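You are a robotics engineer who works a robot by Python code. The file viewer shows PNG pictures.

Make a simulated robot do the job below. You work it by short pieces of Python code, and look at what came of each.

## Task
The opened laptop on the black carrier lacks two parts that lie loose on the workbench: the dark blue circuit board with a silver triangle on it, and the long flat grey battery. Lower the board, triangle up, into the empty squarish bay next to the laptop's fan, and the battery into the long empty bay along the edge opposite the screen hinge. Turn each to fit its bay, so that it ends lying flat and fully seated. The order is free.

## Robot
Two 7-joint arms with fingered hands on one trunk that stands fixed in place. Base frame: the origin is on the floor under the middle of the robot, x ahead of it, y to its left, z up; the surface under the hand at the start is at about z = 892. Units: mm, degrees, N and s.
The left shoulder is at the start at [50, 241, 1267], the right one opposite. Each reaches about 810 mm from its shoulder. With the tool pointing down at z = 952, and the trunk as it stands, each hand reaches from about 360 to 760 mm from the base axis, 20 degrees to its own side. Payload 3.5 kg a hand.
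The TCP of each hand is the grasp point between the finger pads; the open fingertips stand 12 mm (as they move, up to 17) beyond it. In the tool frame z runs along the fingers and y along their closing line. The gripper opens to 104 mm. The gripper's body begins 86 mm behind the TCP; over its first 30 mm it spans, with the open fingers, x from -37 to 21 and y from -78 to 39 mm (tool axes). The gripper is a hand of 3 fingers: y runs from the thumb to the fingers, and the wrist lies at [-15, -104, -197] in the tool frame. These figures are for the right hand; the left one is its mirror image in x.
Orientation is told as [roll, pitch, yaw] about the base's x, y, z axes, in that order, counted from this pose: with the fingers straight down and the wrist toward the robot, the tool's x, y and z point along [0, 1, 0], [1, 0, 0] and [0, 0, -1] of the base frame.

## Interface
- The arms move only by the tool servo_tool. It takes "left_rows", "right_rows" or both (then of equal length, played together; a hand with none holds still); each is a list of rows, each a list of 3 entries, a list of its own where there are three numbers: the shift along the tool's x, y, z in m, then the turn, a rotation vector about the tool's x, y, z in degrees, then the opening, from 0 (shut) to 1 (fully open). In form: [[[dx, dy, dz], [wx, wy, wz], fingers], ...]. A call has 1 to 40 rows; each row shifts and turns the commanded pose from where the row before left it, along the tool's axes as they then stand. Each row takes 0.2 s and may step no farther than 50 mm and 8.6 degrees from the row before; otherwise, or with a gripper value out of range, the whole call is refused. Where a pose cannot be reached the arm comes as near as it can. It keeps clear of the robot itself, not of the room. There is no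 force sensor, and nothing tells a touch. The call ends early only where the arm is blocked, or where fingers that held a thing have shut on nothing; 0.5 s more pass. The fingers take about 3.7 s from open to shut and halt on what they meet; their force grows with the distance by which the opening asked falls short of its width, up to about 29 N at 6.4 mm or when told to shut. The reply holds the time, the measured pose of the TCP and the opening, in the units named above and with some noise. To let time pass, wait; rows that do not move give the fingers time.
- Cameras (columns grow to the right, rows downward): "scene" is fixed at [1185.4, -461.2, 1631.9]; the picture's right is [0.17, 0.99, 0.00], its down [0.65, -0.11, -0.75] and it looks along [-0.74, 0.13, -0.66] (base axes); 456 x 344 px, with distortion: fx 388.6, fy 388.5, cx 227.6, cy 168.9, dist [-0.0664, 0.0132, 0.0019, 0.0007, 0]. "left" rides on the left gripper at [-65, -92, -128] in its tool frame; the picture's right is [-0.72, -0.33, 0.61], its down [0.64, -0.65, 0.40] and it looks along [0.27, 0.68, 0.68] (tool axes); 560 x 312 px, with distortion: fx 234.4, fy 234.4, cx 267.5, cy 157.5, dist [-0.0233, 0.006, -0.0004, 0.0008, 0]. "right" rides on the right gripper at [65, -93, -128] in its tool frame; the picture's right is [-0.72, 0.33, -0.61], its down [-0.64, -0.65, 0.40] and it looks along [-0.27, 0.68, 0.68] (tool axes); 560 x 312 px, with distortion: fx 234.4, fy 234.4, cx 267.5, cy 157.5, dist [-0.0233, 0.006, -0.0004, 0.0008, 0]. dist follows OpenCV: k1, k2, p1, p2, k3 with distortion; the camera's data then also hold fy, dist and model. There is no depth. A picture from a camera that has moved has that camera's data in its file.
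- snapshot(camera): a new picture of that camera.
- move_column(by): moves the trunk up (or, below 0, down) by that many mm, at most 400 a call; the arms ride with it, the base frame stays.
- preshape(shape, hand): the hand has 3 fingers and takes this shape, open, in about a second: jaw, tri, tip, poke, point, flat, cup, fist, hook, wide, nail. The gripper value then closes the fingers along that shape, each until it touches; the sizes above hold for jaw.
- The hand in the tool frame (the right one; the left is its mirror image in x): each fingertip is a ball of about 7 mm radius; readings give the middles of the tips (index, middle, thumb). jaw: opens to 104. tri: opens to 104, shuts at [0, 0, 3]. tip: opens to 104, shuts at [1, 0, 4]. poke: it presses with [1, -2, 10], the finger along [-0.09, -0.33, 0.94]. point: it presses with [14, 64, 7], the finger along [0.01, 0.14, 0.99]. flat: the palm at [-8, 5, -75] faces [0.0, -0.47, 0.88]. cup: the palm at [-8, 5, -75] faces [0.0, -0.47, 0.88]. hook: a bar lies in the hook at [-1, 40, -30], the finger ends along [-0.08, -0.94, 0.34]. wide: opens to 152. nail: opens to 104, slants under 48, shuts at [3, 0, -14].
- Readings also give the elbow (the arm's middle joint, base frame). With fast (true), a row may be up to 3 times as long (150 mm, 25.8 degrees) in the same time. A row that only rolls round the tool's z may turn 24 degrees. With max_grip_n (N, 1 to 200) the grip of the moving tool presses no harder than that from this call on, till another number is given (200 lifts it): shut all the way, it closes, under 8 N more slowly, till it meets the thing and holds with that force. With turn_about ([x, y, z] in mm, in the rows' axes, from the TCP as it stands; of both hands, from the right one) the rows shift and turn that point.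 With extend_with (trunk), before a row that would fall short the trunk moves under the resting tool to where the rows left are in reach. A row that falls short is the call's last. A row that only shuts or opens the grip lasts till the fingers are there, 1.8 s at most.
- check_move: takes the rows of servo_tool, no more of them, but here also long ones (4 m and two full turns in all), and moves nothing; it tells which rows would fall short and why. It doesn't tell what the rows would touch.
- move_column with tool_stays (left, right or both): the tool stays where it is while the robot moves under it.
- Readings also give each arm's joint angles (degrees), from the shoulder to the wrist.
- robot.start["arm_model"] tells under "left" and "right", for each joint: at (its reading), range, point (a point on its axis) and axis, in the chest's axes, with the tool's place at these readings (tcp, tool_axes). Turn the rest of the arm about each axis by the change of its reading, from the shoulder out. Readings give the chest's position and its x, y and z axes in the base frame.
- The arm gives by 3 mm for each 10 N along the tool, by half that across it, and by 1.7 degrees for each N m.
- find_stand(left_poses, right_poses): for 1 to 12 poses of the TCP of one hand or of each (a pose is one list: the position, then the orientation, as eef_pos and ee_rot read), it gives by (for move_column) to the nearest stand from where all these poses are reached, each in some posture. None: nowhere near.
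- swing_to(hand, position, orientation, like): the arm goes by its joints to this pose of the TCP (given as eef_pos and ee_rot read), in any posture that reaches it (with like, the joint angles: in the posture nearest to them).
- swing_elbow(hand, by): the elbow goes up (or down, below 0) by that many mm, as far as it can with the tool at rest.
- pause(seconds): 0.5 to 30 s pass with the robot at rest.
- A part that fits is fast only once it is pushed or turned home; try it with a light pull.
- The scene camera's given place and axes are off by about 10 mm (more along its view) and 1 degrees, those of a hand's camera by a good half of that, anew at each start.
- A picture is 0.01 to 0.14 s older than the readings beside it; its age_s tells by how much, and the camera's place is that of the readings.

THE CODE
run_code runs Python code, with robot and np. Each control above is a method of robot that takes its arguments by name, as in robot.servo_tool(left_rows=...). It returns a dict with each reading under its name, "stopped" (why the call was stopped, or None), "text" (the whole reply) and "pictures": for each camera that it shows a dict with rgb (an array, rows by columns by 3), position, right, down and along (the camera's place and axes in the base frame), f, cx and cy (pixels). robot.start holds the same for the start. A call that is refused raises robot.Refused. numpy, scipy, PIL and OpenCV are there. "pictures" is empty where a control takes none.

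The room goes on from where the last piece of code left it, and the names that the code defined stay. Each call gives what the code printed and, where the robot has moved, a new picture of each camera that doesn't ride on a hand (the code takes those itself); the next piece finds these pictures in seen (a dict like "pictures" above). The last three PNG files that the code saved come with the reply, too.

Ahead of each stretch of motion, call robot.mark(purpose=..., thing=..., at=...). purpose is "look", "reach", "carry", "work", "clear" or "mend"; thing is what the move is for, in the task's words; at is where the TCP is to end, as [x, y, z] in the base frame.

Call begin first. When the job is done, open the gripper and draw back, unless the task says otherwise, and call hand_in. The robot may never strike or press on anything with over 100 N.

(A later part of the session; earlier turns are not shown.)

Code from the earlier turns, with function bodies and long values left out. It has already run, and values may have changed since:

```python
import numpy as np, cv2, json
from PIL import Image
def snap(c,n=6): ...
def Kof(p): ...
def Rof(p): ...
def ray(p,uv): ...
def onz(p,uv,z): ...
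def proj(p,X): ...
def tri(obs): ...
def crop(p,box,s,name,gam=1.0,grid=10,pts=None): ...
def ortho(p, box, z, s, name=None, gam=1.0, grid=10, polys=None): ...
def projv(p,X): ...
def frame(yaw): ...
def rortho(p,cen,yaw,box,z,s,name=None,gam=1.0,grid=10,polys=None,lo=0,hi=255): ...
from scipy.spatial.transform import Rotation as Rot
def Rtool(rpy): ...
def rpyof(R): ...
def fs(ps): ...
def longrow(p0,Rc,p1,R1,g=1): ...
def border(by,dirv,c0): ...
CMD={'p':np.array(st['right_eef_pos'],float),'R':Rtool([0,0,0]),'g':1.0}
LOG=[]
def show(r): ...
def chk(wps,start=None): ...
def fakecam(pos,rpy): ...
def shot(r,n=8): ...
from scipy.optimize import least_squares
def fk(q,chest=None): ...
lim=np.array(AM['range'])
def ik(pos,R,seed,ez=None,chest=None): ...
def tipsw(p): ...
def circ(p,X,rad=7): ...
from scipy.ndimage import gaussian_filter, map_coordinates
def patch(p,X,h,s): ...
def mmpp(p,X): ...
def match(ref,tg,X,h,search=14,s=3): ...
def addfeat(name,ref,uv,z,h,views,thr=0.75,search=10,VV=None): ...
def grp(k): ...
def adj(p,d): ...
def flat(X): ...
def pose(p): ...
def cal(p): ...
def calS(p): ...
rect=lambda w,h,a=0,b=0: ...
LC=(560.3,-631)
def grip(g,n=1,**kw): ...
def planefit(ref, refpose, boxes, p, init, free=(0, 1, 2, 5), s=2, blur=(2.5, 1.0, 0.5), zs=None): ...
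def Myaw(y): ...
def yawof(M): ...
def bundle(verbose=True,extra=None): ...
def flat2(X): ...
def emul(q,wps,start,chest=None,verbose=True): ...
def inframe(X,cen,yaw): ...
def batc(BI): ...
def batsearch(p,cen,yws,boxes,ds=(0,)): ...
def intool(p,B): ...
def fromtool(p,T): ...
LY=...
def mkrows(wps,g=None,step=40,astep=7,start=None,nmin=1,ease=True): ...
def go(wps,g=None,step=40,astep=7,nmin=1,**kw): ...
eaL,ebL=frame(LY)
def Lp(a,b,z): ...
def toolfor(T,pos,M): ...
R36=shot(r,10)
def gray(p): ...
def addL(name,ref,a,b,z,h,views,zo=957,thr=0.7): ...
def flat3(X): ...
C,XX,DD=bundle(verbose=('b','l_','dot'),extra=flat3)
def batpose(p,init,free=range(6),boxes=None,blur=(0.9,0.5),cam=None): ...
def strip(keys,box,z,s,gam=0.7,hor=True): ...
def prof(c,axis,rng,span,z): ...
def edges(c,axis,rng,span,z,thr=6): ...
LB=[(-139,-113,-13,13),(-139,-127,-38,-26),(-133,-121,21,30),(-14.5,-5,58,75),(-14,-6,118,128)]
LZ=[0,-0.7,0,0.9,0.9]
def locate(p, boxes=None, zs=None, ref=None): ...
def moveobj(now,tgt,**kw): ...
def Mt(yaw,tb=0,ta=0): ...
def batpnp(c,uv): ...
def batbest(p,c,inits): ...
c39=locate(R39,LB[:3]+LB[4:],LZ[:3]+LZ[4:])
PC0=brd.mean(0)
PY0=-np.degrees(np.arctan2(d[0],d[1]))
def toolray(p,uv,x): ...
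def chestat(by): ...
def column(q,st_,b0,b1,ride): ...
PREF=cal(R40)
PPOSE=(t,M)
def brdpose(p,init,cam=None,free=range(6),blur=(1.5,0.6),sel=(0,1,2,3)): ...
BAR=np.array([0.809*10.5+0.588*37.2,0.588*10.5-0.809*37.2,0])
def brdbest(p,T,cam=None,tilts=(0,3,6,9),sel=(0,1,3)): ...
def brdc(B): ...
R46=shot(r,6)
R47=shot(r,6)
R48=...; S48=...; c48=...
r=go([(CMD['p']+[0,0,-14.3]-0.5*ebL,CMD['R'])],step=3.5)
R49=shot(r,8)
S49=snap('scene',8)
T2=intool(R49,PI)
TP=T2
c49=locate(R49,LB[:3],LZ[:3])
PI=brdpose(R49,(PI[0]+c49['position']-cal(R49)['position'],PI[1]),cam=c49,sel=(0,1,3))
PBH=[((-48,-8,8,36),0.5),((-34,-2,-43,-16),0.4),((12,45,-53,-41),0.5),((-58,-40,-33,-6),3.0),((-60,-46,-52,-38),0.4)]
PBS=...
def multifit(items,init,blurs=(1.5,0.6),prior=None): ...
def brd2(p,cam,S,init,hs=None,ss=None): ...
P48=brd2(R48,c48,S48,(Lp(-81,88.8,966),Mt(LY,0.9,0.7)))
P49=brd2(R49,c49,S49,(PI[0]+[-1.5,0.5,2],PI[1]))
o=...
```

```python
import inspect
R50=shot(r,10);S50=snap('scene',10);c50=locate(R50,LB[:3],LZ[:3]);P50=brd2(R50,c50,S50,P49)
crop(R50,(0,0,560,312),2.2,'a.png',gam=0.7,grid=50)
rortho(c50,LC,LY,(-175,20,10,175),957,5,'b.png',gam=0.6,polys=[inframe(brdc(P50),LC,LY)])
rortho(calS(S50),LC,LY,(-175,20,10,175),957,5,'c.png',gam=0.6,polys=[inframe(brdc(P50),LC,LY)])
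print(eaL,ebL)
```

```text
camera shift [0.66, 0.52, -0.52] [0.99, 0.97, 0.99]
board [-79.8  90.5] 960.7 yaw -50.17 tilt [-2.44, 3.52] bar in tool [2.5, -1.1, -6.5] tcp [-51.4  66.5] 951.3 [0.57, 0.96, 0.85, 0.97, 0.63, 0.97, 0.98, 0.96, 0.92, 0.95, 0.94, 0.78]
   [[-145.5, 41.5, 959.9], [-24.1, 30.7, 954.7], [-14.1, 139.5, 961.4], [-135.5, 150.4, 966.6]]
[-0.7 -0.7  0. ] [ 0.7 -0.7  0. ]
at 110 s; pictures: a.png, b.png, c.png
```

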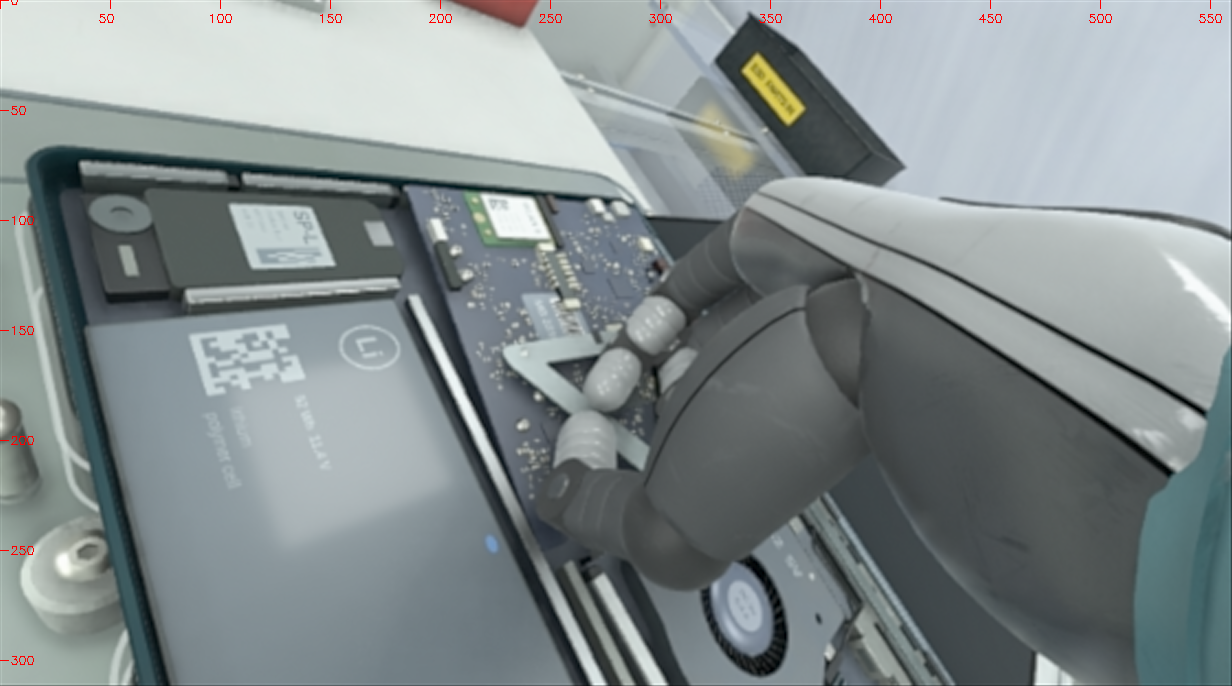

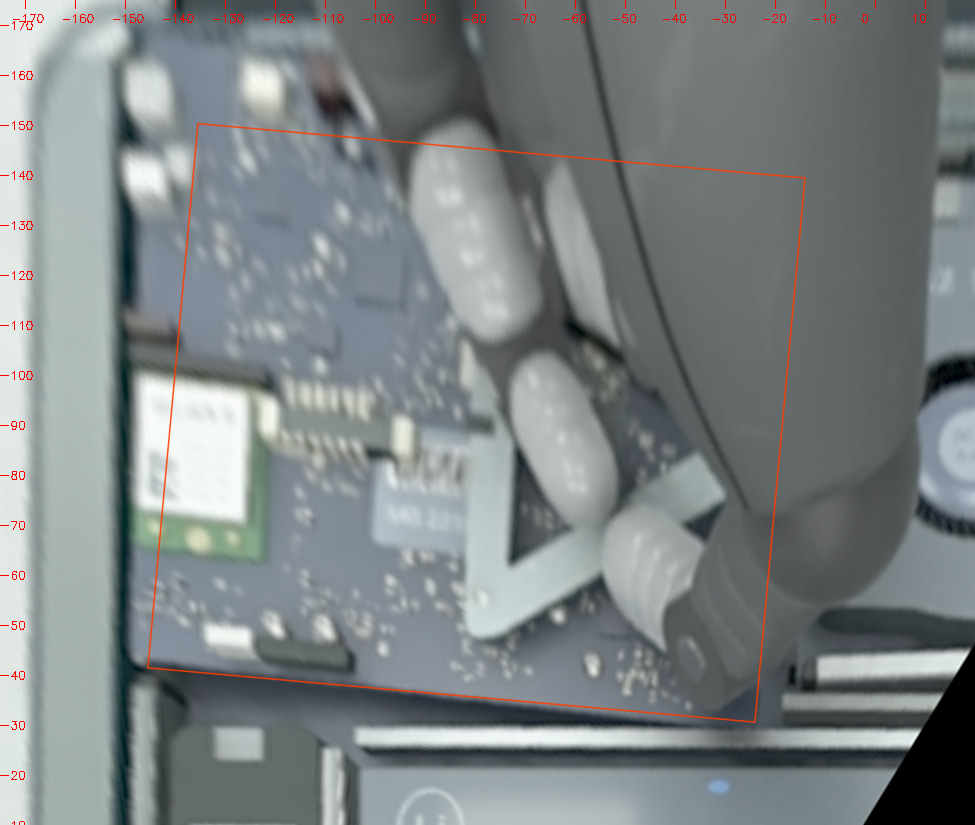

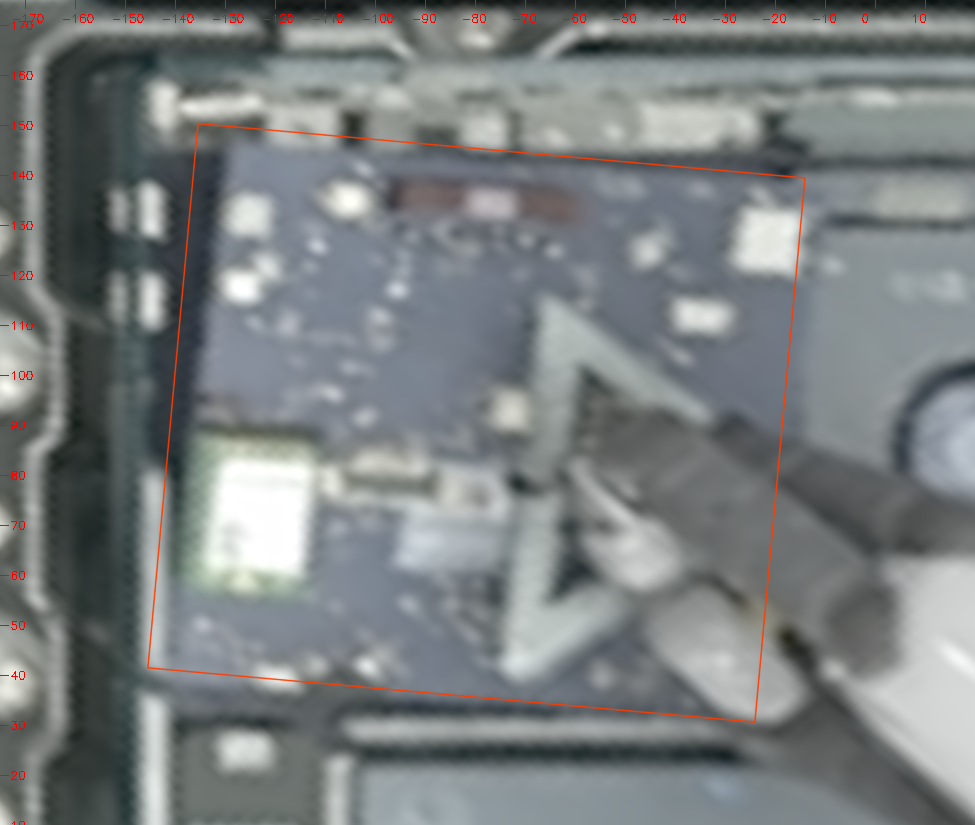

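```python
np.set_printoptions(precision=2,suppress=True)
for p,B in [(R48,P48),(R50,P50)]:
    print('tips tool',p['tips'].round(1).tolist())
    print('tips in board',((tipsw(p)-B[0])@B[1]).round(1).tolist(),'rpy',p['rpy'],'tcp',p['tcp'],'cmd',p['cmd']['p'],rpyof(p['cmd']['R']))
    T=intool(p,B);print('board axes in tool',T[1].round(3).tolist())
print(r['text'])
for k in range(38,50):
    if f'P{k}' in globals() and f'R{k}' in globals():
        p=globals()[f'R{k}'];B=globals()[f'P{k}'];T=intool(p,B)
        T0=intool(R48,P48)
        print(k,p['tcp'],p['rpy'],'rel rot in tool vs 48',Rot.from_matrix(T[1]@T0[1].T).as_rotvec(degrees=True),'bar',T[0]+T[1]@BAR)
```

```text
tips tool [[3.3, 8.6, -13.3], [-8.4, -3.0, -57.9], [3.2, -13.1, -14.7]]
tips in board [[26.1, -18.0, 7.7], [49.2, -20.7, 49.2], [39.0, -35.5, 7.0]] rpy [ 6.2 -5.2 -9. ] tcp [ 641.4 -642.4  958.7] cmd [ 642.04 -642.34  960.75] [ 6.26 -5.19 -9.07]
board axes in tool [[-0.799, -0.589, 0.124], [-0.581, 0.808, 0.098], [-0.158, 0.006, -0.987]]
tips tool [[3.9, 7.3, -13.8], [-9.0, -3.8, -58.8], [3.2, -13.1, -14.7]]
tips in board [[24.0, -17.7, 8.0], [45.8, -14.9, 50.8], [38.0, -32.6, 8.2]] rpy [ 6.3 -5.7 -8.8] tcp [ 641.7 -642.6  952. ] cmd [ 641.69 -641.98  946.45] [ 6.26 -5.19 -9.07]
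board axes in tool [[-0.744, -0.657, 0.121], [-0.659, 0.752, 0.027], [-0.108, -0.059, -0.992]]
time: 110.0
left_eef_pos: [566.6, -20.8, 1030.7]
left_ee_rot: [-0.1, 0.0, -0.1]
left_gripper_width: 103.6
left_shape: jaw
left_fingertips: [[-5.7, 57.3, 2.8], [11.4, 59.0, 4.2], [0.1, -59.5, 2.4]]
left_joint angles: [109.6, 0.9, -55.5, 87.1, 49.7, -115.5, 65.8]
left_elbow: [426.7, 224.5, 1071.3]
right_eef_pos: [641.7, -642.6, 952.0]
right_ee_rot: [6.3, -5.7, -8.8]
right_gripper_width: 4.3
right_shape: nail
right_fingertips: [[3.9, 7.3, -13.8], [-9.0, -3.8, -58.8], [3.2, -13.1, -14.7]]
right_joint angles: [106.8, 49.2, -13.3, 20.4, 42.7, -77.0, -31.7]
right_elbow: [325.8, -466.5, 1065.6]
right joints allow a turn about the tool's z of: [70.0, 0.0]
trunk travel left (down, up): [-139.0, 615.0]
chest position: [104.1, 1.0, 1046.0]
chest axes: [[0.9568, -0.0002, -0.2906], [0.0, 1.0, -0.0008], [0.2906, 0.0008, 0.9568]]
48 [ 641.4 -642.4  958.7] [ 6.2 -5.2 -9. ] rel rot in tool vs 48 [0. 0. 0.] bar [ 2.41  0.55 -6.38]
49 [ 641.7 -642.6  952. ] [ 6.3 -5.7 -8.8] rel rot in tool vs 48 [-4.72 -0.12  4.99] bar [ 2.24 -1.78 -6.2 ]
at 110 s; pictures: none, as the robot has not moved
```

```python
print([ (l['time'],l['right_gripper_width'],l['right_eef_pos'][2]) for l in LOG[-10:]])
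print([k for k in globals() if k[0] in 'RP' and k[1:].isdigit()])
crop(R48,(220,125,320,235),9,'a.png',gam=0.8,grid=10)
crop(R50,(220,125,320,235),9,'b.png',gam=0.8,grid=10)
cs=calS(S50);u,v=projv(cs,np.array([P50[0]]));print(u,v)
crop(S50,(int(u[0])-50,int(v[0])-40,int(u[0])+50,int(v[0])+40),10,'c.png',gam=0.7,grid=10)
```

```text
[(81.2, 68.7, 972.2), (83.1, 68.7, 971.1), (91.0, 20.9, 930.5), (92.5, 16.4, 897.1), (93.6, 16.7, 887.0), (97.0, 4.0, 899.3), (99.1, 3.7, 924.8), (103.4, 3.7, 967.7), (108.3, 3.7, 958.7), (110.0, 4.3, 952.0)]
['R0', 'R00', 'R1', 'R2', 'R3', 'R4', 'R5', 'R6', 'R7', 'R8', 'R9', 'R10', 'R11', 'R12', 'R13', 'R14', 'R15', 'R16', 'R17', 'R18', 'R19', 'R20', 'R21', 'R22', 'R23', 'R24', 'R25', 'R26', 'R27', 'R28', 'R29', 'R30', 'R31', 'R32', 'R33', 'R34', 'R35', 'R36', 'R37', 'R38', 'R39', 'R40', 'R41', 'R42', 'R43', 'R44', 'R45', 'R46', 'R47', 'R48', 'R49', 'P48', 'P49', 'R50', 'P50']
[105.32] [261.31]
at 110 s; pictures: a.png, b.png, c.png
```

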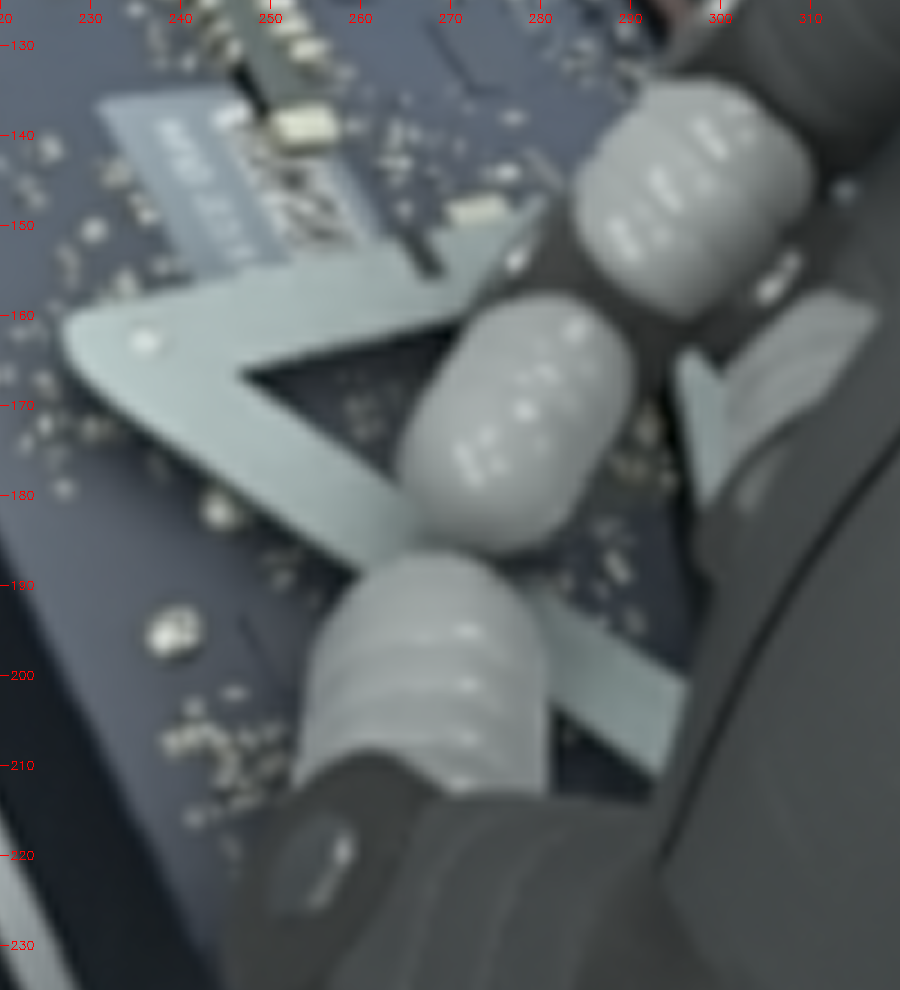

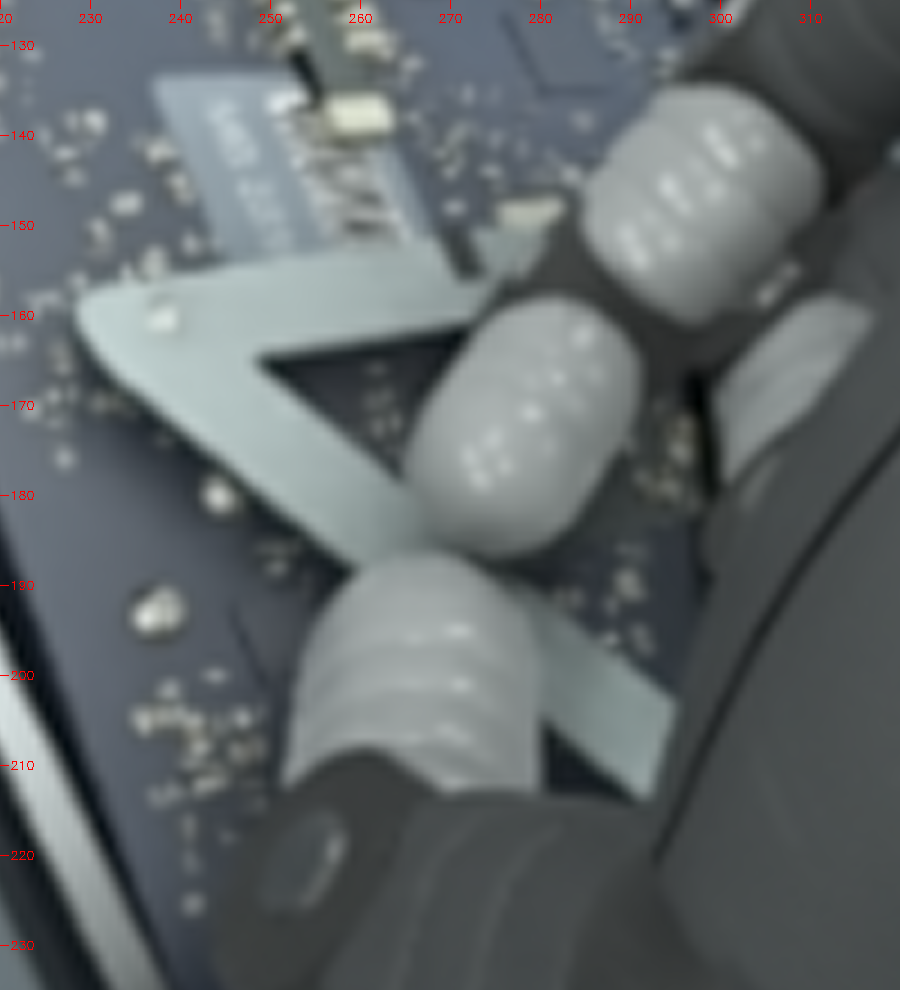

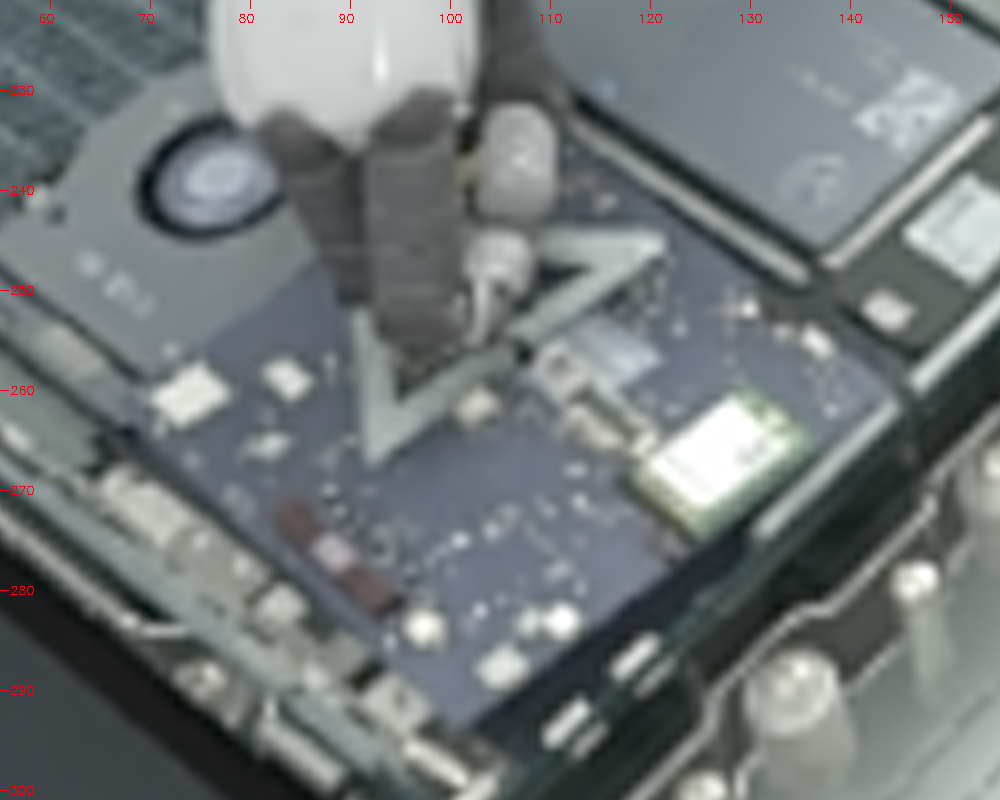

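```python
def vis(p):
    c=cal(p);u,v=projv(c,np.array([Lp(-144,30,952),Lp(-18,30,952),Lp(-18,147,952),Lp(-144,147,952)]));return np.c_[u,v].round(0).tolist(),inframe(c['position'],LC,LY)[0],round(c['position'][2])
for k in range(0,49):
    p=globals()[f'R{k}']
    try: print(k,*vis(p))
    except Exception as e: print(k,'err')
```

```text
0 [[276.0, 154.0], [291.0, 199.0], [318.0, 193.0], [303.0, 154.0]] [  40.22 -418.51] 1366
1 [[342.0, 148.0], [373.0, 212.0], [394.0, 195.0], [366.0, 142.0]] [-100.46 -374.2 ] 1156
2 [[354.0, 186.0], [388.0, 251.0], [404.0, 223.0], [375.0, 170.0]] [-197.61 -367.24] 1164
3 [[462.0, 274.0], [510.0, 358.0], [503.0, 301.0], [465.0, 236.0]] [-384.18 -361.19] 1076
4 [[497.0, 271.0], [555.0, 363.0], [535.0, 300.0], [491.0, 230.0]] [-382.14 -355.34] 1031
5 [[491.0, 288.0], [553.0, 391.0], [533.0, 316.0], [487.0, 241.0]] [-378.86 -312.47] 1041
6 [[484.0, 346.0], [566.0, 494.0], [541.0, 382.0], [486.0, 285.0]] [-364.45 -264.71] 1056
7 [[517.0, 353.0], [620.0, 524.0], [572.0, 391.0], [510.0, 286.0]] [-365.37 -262.08] 1030
8 [[517.0, 352.0], [618.0, 522.0], [571.0, 390.0], [510.0, 286.0]] [-365.29 -262.3 ] 1031
9 [[493.0, 348.0], [580.0, 501.0], [550.0, 384.0], [493.0, 285.0]] [-364.52 -263.37] 1048
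10 [[499.0, 352.0], [591.0, 512.0], [556.0, 389.0], [497.0, 287.0]] [-365.29 -260.46] 1044
11 [[521.0, 353.0], [625.0, 526.0], [575.0, 391.0], [512.0, 286.0]] [-365.16 -262.57] 1028
12 [[521.0, 359.0], [628.0, 538.0], [577.0, 398.0], [513.0, 290.0]] [-364.95 -260.06] 1030
13 [[511.0, 355.0], [609.0, 525.0], [567.0, 394.0], [506.0, 288.0]] [-364.22 -259.39] 1036
14 [[499.0, 350.0], [590.0, 511.0], [556.0, 389.0], [497.0, 286.0]] [-360.29 -261.48] 1043
15 [[499.0, 350.0], [591.0, 511.0], [556.0, 389.0], [497.0, 286.0]] [-360.35 -261.42] 1043
16 [[499.0, 350.0], [590.0, 511.0], [556.0, 389.0], [497.0, 286.0]] [-360.28 -261.49] 1043
17 [[517.0, 349.0], [617.0, 521.0], [573.0, 390.0], [512.0, 284.0]] [-358.77 -261.59] 1030
18 [[525.0, 352.0], [627.0, 527.0], [581.0, 393.0], [519.0, 285.0]] [-361.   -259.23] 1028
19 [[525.0, 352.0], [627.0, 527.0], [581.0, 393.0], [519.0, 285.0]] [-360.99 -259.24] 1028
20 [[491.0, 343.0], [581.0, 502.0], [550.0, 383.0], [492.0, 281.0]] [-350.15 -254.95] 1046
21 [[9354.0, 20331.0], [-99.0, -456212.0], [-99.0, -1238634139.0], [6031.0, 10540.0]] [-254.06 -327.48] 1033
22 [[17090.0, 36963.0], [-99.0, -251422.0], [-99.0, -46720277.0], [11007.0, 19617.0]] [-250.04 -346.26] 1033
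23 [[-99.0, -80885538346.0], [-99.0, -3136.0], [-99.0, -10495.0], [309558096837.0, 794364615081.0]] [-243.71 -344.14] 1032
24 [[-99.0, -930318481.0], [-99.0, -1963.0], [-99.0, -6099.0], [-99.0, -3432969597138.0]] [-235.99 -343.88] 1031
25 [[7610.0, 13888.0], [-99.0, -14021482.0], [4206923953.0, 9570435398.0], [5489.0, 8626.0]] [-252.63 -393.75] 1026
26 [[7543.0, 13765.0], [-99.0, -14011651.0], [3983498974.0, 9060552619.0], [5439.0, 8545.0]] [-252.56 -393.4 ] 1026
27 [[4410.0, 8572.0], [-99.0, -44086073.0], [248127356.0, 608383945.0], [3709.0, 6050.0]] [-251.67 -372.19] 1039
28 [[511.0, 461.0], [764.0, 1058.0], [693.0, 753.0], [541.0, 436.0]] [-239.13 -337.96] 1068
29 [[401.0, 278.0], [445.0, 401.0], [468.0, 353.0], [430.0, 260.0]] [-212.03 -307.19] 1115
30 [[401.0, 278.0], [445.0, 401.0], [468.0, 353.0], [430.0, 260.0]] [-211.99 -307.19] 1115
31 [[447.0, 285.0], [498.0, 423.0], [504.0, 367.0], [464.0, 267.0]] [-223.49 -332.01] 1050
32 [[469.0, 284.0], [528.0, 429.0], [527.0, 370.0], [482.0, 265.0]] [-222.5 -334.7] 1027
33 [[469.0, 284.0], [528.0, 430.0], [526.0, 370.0], [481.0, 266.0]] [-222.44 -334.33] 1028
34 [[461.0, 287.0], [522.0, 433.0], [526.0, 373.0], [478.0, 267.0]] [-221.86 -328.97] 1047
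35 [[164.0, 47.0], [261.0, 137.0], [290.0, 88.0], [222.0, 16.0]] [ -70.16 -153.92] 1119
36 [[115.0, 57.0], [242.0, 163.0], [280.0, 98.0], [198.0, 17.0]] [-61.41 -98.6 ] 1111
37 [[136.0, 34.0], [261.0, 146.0], [295.0, 85.0], [214.0, 0.0]] [ -63.82 -111.47] 1092
38 [[138.0, 32.0], [263.0, 145.0], [300.0, 82.0], [218.0, -5.0]] [ -63.67 -106.07] 1096
39 [[119.0, 48.0], [249.0, 160.0], [284.0, 97.0], [201.0, 14.0]] [ -62.12 -104.25] 1094
40 [[391.0, 120.0], [432.0, 189.0], [440.0, 173.0], [406.0, 117.0]] [-105.42 -398.09] 1051
41 [[411.0, 117.0], [457.0, 190.0], [460.0, 175.0], [423.0, 117.0]] [-107.74 -398.49] 1017
42 [[419.0, 114.0], [466.0, 187.0], [467.0, 172.0], [429.0, 114.0]] [-108.53 -401.82] 1007
43 [[419.0, 114.0], [466.0, 187.0], [467.0, 172.0], [429.0, 113.0]] [-108.6  -402.46] 1006
44 [[410.0, 118.0], [456.0, 190.0], [459.0, 175.0], [422.0, 117.0]] [-108.24 -401.26] 1018
45 [[392.0, 124.0], [437.0, 194.0], [444.0, 178.0], [407.0, 121.0]] [-106.36 -389.24] 1045
46 [[228.0, 100.0], [293.0, 225.0], [351.0, 189.0], [298.0, 103.0]] [ -29.32 -113.54] 1087
47 [[227.0, 102.0], [291.0, 225.0], [349.0, 189.0], [297.0, 104.0]] [ -29.24 -114.73] 1089
48 [[163.0, 98.0], [239.0, 262.0], [334.0, 203.0], [270.0, 101.0]] [-23.31 -47.79] 1081
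at 110 s; pictures: none, as the robot has not moved
```

```python
crop(R36,(90,0,310,185),5.5,'a.png',gam=0.55,grid=20)
crop(R46,(190,70,380,250),6,'b.png',gam=0.55,grid=20)
rortho(C['S'],LC,LY,(-175,20,10,175),952,5,'c.png',gam=0.5);
```

```text
at 110 s; pictures: a.png, b.png, c.png
```

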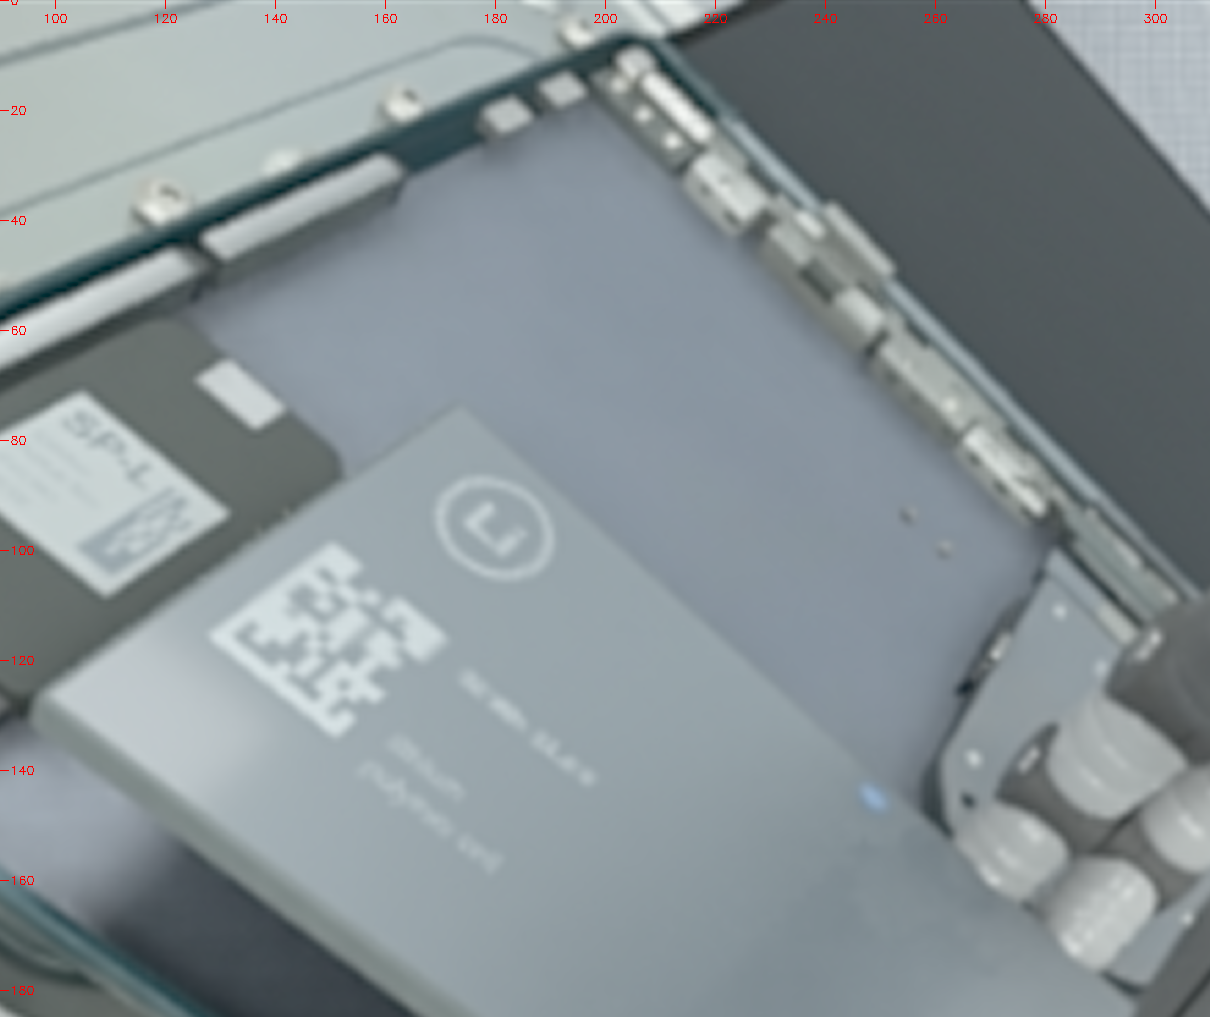

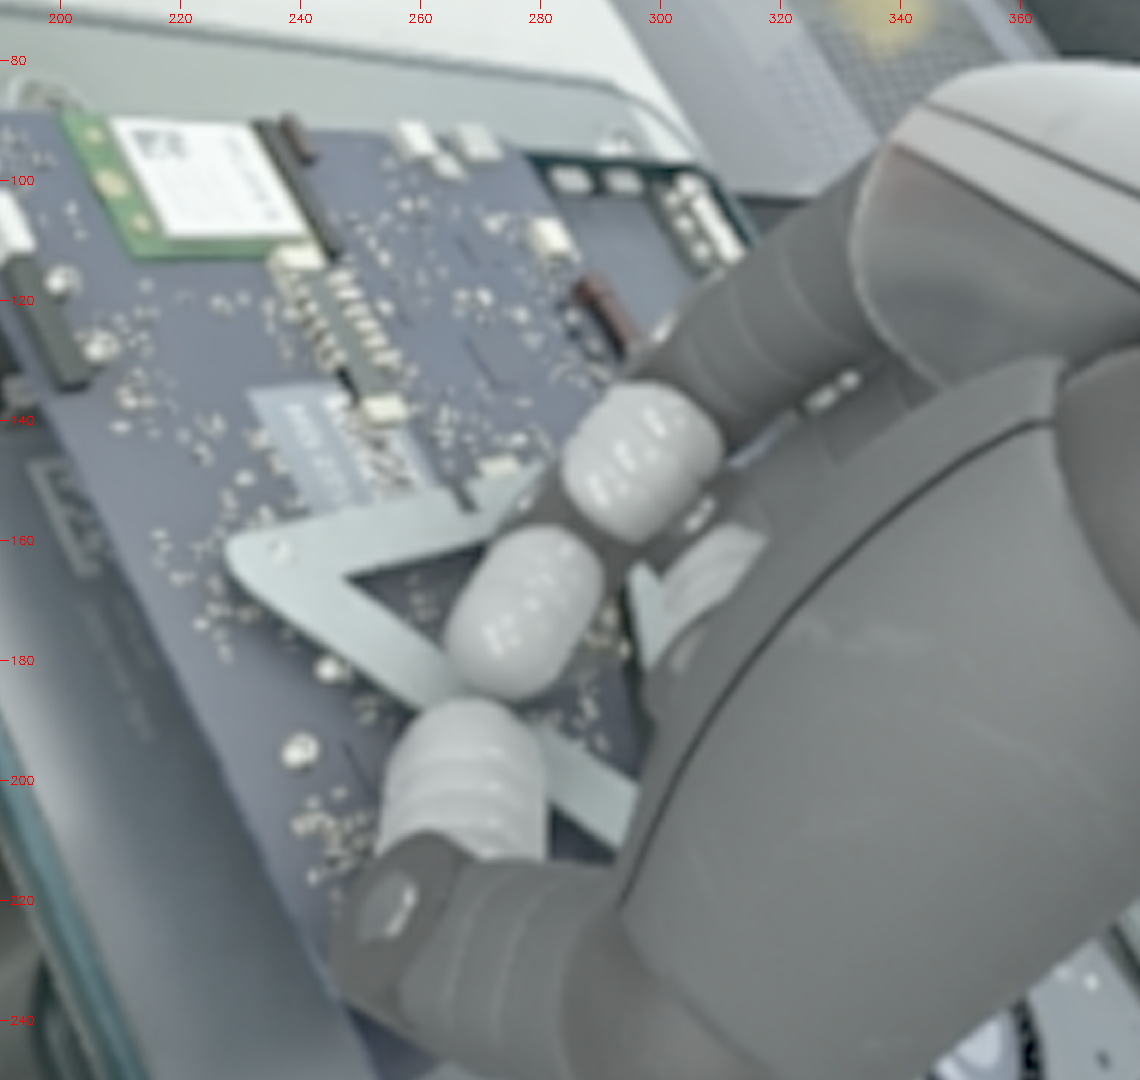

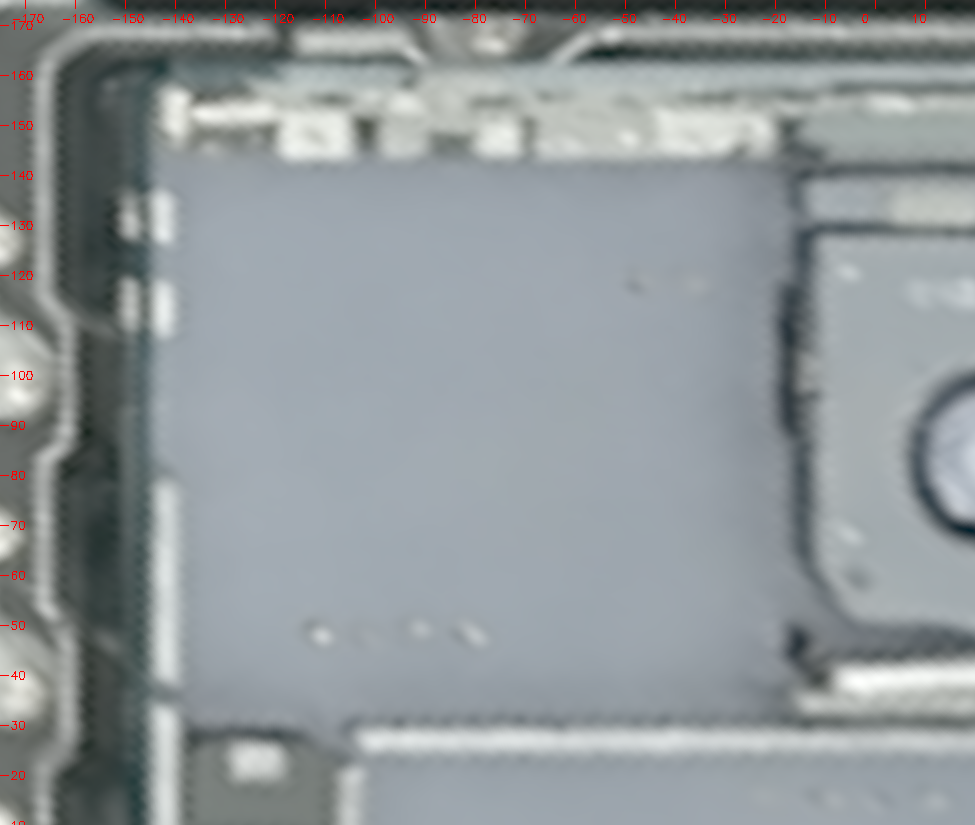

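```python
def turnabout(piv_tool,D,shift):
    piv=CMD['p']+CMD['R']@np.array(piv_tool,float)
    return piv+shift+D@(CMD['p']-piv),D@CMD['R']
ax=CMD['R'][:,1].copy();ax[2]=0;ax/=np.linalg.norm(ax)
D=Rot.from_rotvec(-4.0*ax,degrees=True).as_matrix()
p1,Q1=turnabout([2.5,-1,-8],D,np.array([0,0,14.0])+1.5*eaL)
print(p1,rpyof(Q1))
chest=(np.array(r['chest position']),np.array(r['chest axes']))
for pp,QQ in [(R48['cmd']['p'],R48['cmd']['R']),(CMD['p'],CMD['R']),(p1,Q1),(p1,Rot.from_rotvec([0,0,5],degrees=True).as_matrix()@Q1)]:
    print(ik(pp,QQ,np.array(r['right_joint angles']),chest=chest))
chk([(p1,Q1)])
print(lim)
```

```text
[ 640.54 -643.6   960.59] [ 2.25 -5.17 -8.71]
(array([114.2 ,  47.63, -15.58,  11.33,  39.82, -74.63, -34.65]), np.float64(1.246791247822644), array([ 327.02, -457.04, 1094.55]))
(array([106.87,  49.05, -13.48,  19.09,  42.51, -76.31, -32.23]), np.float64(2.719975470441473e-05), array([ 326.01, -462.84, 1068.4 ]))
(array([103.57,  49.86, -14.11,  27.72,  41.77, -78.87, -29.24]), np.float64(7.411412055522542e-05), array([ 324.34, -465.5 , 1056.78]))
(array([114.49,  47.59, -17.15,  11.33,  41.11, -75.11, -40.71]), np.float64(1.8380250537910758), array([ 327.48, -456.38, 1095.46]))
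1 every row is in reach
right fingertips at the last pose, as now bent (base frame): [[647.0, -641.0, 975.0], [631.0, -654.0, 1018.0], [627.0, -639.0, 974.0]]
[[ -66.  170.]
 [ -23.  147.]
 [-147.  147.]
 [   2.  144.]
 [-164.  164.]
 [-115.  115.]
 [-172.  172.]]
at 110 s; pictures: scene
```

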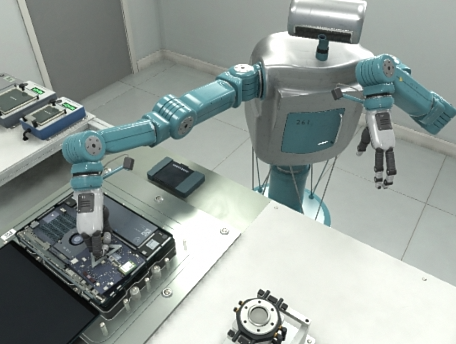

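```python
print(sorted(set((tuple(np.round(l['chest position'])),round(np.degrees(np.arcsin(l['chest axes'][2][0])),1),l['trunk travel left (down, up)'][0]) for l in LOG))[::4])
robot.mark(purpose='mend',thing='dark blue circuit board',at=[float(x) for x in p1])
r=go([(p1,Q1)],step=4,astep=2,nmin=4)
R51=shot(r,3);S51=snap('scene',3)
```

```text
[((np.float64(29.0), np.float64(0.0), np.float64(1270.0)), np.float64(4.7), -362.0), ((np.float64(30.0), np.float64(1.0), np.float64(1268.0)), np.float64(4.8), -362.0), ((np.float64(94.0), np.float64(-1.0), np.float64(1068.0)), np.float64(15.3), -162.0), ((np.float64(95.0), np.float64(-0.0), np.float64(1068.0)), np.float64(15.3), -162.0), ((np.float64(104.0), np.float64(0.0), np.float64(1046.0)), np.float64(16.9), -139.0)]
t 111.5 stopped None | pos [642.1, -643.3, 959.9] rot [2.4, -5.2, -8.6] w 4.0 
 tips [[3.9, 7.3, -13.8], [-9.0, -3.8, -58.8], [4.1, -13.0, -14.8]] 
 q [103.3, 49.9, -13.8, 28.3, 41.9, -79.3, -29.1] elbow [323.2, -468.5, 1055.0] chest [105.8, -0.5, 1044.5]
 cmd [ 640.54 -643.6   960.59] [ 2.25 -5.17 -8.71]
at 112 s; pictures: scene
```

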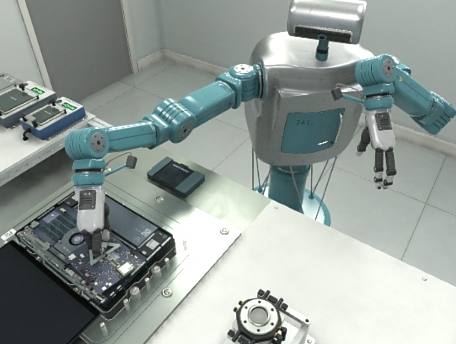

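```python
c51=locate(R51,LB[:3],LZ[:3])
Pa=brd2(R51,c51,S51,fromtool(R51,intool(R48,P48)))
Pb=brd2(R51,c51,S51,fromtool(R51,intool(R50,P50)))
crop(R51,(0,0,560,312),2.2,'a.png',gam=0.7,grid=50)
rortho(calS(S51),LC,LY,(-175,20,10,175),962,5,'c.png',gam=0.6,polys=[inframe(brdc(Pb),LC,LY)]);
```

```text
camera shift [0.82, -0.4, -0.33] [0.99, 0.98, 0.99]
board [-77.28  91.7 ] 964.9 yaw -50.62 tilt [5.15, 6.67] bar in tool [2.3, -1.2, -6.0] tcp [-48.96  67.38] 958.8 [0.53, 0.94, 0.77, 0.96, 0.67, 0.97, 0.98, 0.97, 0.93, 0.93, 0.94, 0.87]
   [[-143.1, 44.3, 953.0], [-22.3, 30.9, 964.0], [-11.5, 139.1, 976.7], [-132.2, 152.5, 965.8]]
board [-77.03  90.74] 965.2 yaw -51.1 tilt [3.48, 4.19] bar in tool [2.9, -2.1, -6.5] tcp [-48.96  67.38] 958.8 [0.49, 0.81, 0.79, 0.63, 0.25, 0.95, 0.94, 0.97, 0.95, 0.9, 0.95, 0.86]
   [[-143.4, 43.3, 957.5], [-22.4, 29.6, 964.9], [-10.6, 138.2, 972.9], [-131.6, 151.9, 965.5]]
at 112 s; pictures: a.png, c.png
```

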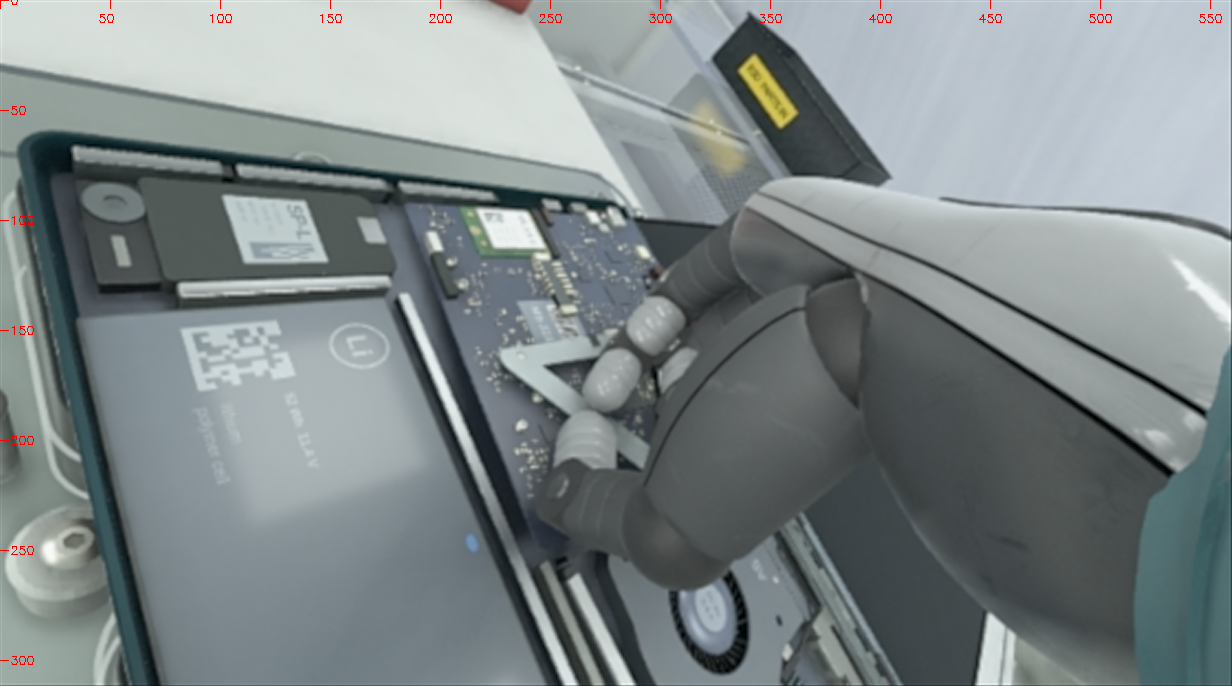

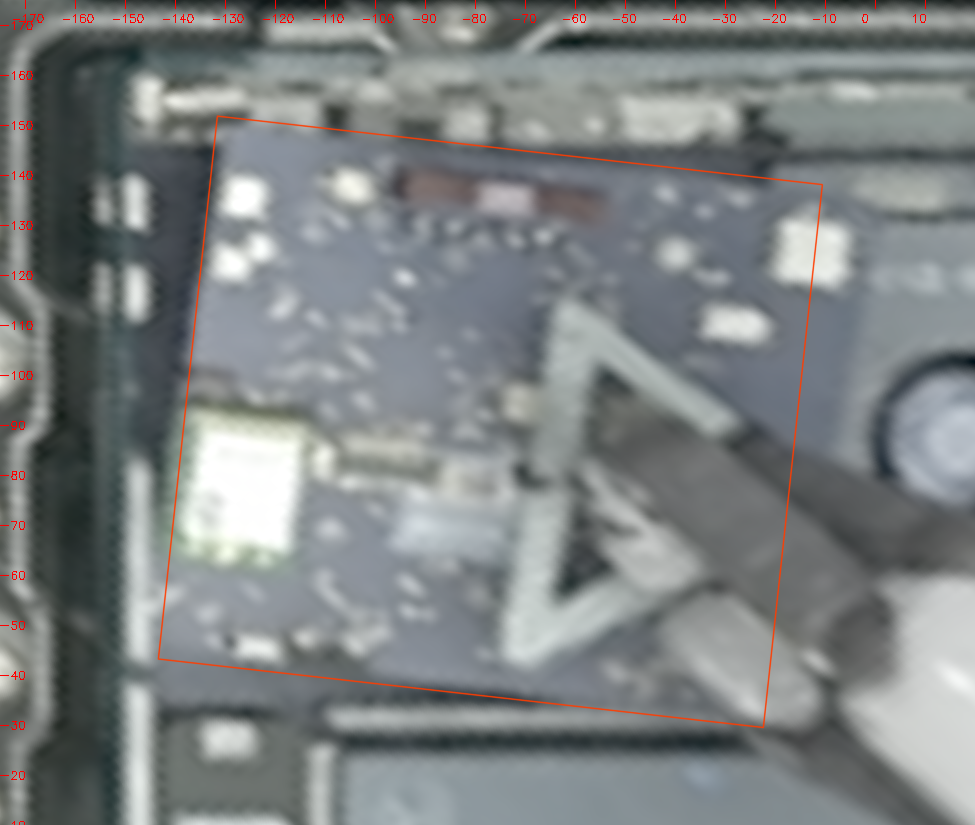

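```python
R52=shot(r,8);S52=snap('scene',8);c52=locate(R52,LB[:3],LZ[:3]);P52=brd2(R52,c52,S52,Pa)
def flat(B):
    n=B[1][:,2];v=np.cross(n,[0,0,1]);s=np.linalg.norm(v)
    D=Rot.from_rotvec(v/s*np.arcsin(s)).as_matrix();piv=B[0]+B[1]@(BAR+[0,0,2.5])
    return piv+D@(B[0]-piv),D@B[1]
F=flat(P52);print('flat',inframe(F[0],LC,LY),F[0][2],yawof(F[1]))
def plan(B,ta,tb,dz,droll,dpitch=0,yaw=LY):
    F=flat(B);a,b=inframe(F[0],LC,LY)[0]
    ax=CMD['R'][:,1].copy();ax[2]=0;ax/=np.linalg.norm(ax);ay=np.cross([0,0,1],ax)
    D=(Rot.from_rotvec([0,0,yaw-yawof(F[1])],degrees=True)*Rot.from_rotvec(droll*ax+dpitch*ay,degrees=True)).as_matrix()
    p,Q=turnabout([2.5,-1,-8.5],D,np.array([0,0,dz])+(ta-a)*eaL+(tb-b)*ebL)
    print(p,rpyof(Q),ik(p,Q,np.array(r['right_joint angles']),chest=chest)[:2]);return p,Q
for dr in (0,-2,-3,-4): p2,Q2=plan(P52,-81.3,88.3,-3,dr)
```

```text
camera shift [0.81, -0.4, -0.32] [0.99, 0.98, 0.99]
board [-77.28  91.69] 964.9 yaw -50.62 tilt [5.14, 6.67] bar in tool [2.3, -1.2, -6.0] tcp [-48.96  67.38] 958.8 [0.53, 0.94, 0.77, 0.96, 0.68, 0.97, 0.98, 0.97, 0.93, 0.93, 0.93, 0.87]
   [[-143.1, 44.3, 953.0], [-22.3, 30.9, 964.0], [-11.5, 139.1, 976.7], [-132.2, 152.5, 965.8]]
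flat [[-77.53  91.43]] 964.7927163347841 -50.9210285473434
[ 641.23 -638.56  957.59] [ 2.25 -5.17 -2.68] (array([114.03,  47.28, -15.92,  11.34,  40.67, -75.48, -41.56]), np.float64(0.28893494016229454))
[ 641.22 -638.85  957.67] [ 0.24 -5.17 -2.5 ] (array([105.5 ,  49.12, -14.21,  24.29,  42.77, -79.04, -37.01]), np.float64(7.70149592791346e-05))
[ 641.21 -639.    957.71] [-0.77 -5.17 -2.41] (array([103.46,  49.55, -14.01,  27.48,  43.12, -79.56, -35.95]), np.float64(2.5685136767533133e-05))
[ 641.21 -639.14  957.76] [-1.77 -5.16 -2.32] (array([101.77,  49.92, -13.91,  30.13,  43.33, -79.9 , -35.1 ]), np.float64(8.180238971045324e-06))
at 112 s; pictures: none, as the robot has not moved
```

```python
p2,Q2=plan(P52,-81.2,88.4,-3.5,-2.5)
robot.mark(purpose='mend',thing='dark blue circuit board',at=[float(x) for x in p2])
r=go([(p2,Q2)],step=3,astep=1.5,nmin=5)
R53=shot(r,6);S53=snap('scene',6)
c53=locate(R53,LB[:3],LZ[:3])
Pa=brd2(R53,c53,S53,(Lp(-81,88.6,962.5),Mt(LY,5.5,3.5)))
P53=brd2(R53,c53,S53,Pa)
crop(R53,(0,0,560,312),2.2,'a.png',gam=0.7,grid=50)
rortho(calS(S53),LC,LY,(-175,20,10,175),958,5,'c.png',gam=0.6,polys=[inframe(brdc(P53),LC,LY)]);
```

```text
[ 641.22 -639.06  957.19] [-0.26 -5.17 -2.46] (array([104.36,  49.36, -14.07,  25.96,  42.99, -79.28, -36.48]), np.float64(4.690858867210384e-05))
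t 113.1 stopped None | pos [640.9, -639.2, 956.6] rot [-0.2, -5.2, -2.9] w 3.8 
 tips [[4.7, 7.1, -14.0], [-9.0, -3.8, -58.8], [3.7, -12.9, -13.5]] 
 q [103.6, 49.6, -13.8, 27.5, 43.1, -79.7, -35.4] elbow [324.0, -465.6, 1055.6] chest [105.7, -0.7, 1044.6]
 cmd [ 641.22 -639.06  957.19] [-0.26 -5.17 -2.46]
camera shift [2.15, -0.94, -0.08] [0.99, 0.97, 0.98]
board [-82.63  86.28] 961.7 yaw -43.72 tilt [4.17, 4.04] bar in tool [2.5, -1.9, -6.1] tcp [-51.63  66.39] 956.3 [0.5, 0.94, 0.77, 0.93, 0.57, 0.97, 0.98, 0.96, 0.91, 0.92, 0.9, 0.82]
   [[-142.3, 30.7, 953.4], [-20.7, 32.6, 962.3], [-22.9, 141.8, 970.0], [-144.6, 139.9, 961.2]]
board [-82.63  86.28] 961.7 yaw -43.72 tilt [4.17, 4.04] bar in tool [2.5, -1.9, -6.1] tcp [-51.63  66.39] 956.3 [0.5, 0.94, 0.77, 0.93, 0.57, 0.97, 0.98, 0.96, 0.91, 0.92, 0.9, 0.82]
   [[-142.3, 30.7, 953.4], [-20.7, 32.6, 962.3], [-22.9, 141.8, 970.0], [-144.6, 139.9, 961.2]]
at 113 s; pictures: scene, a.png, c.png
```

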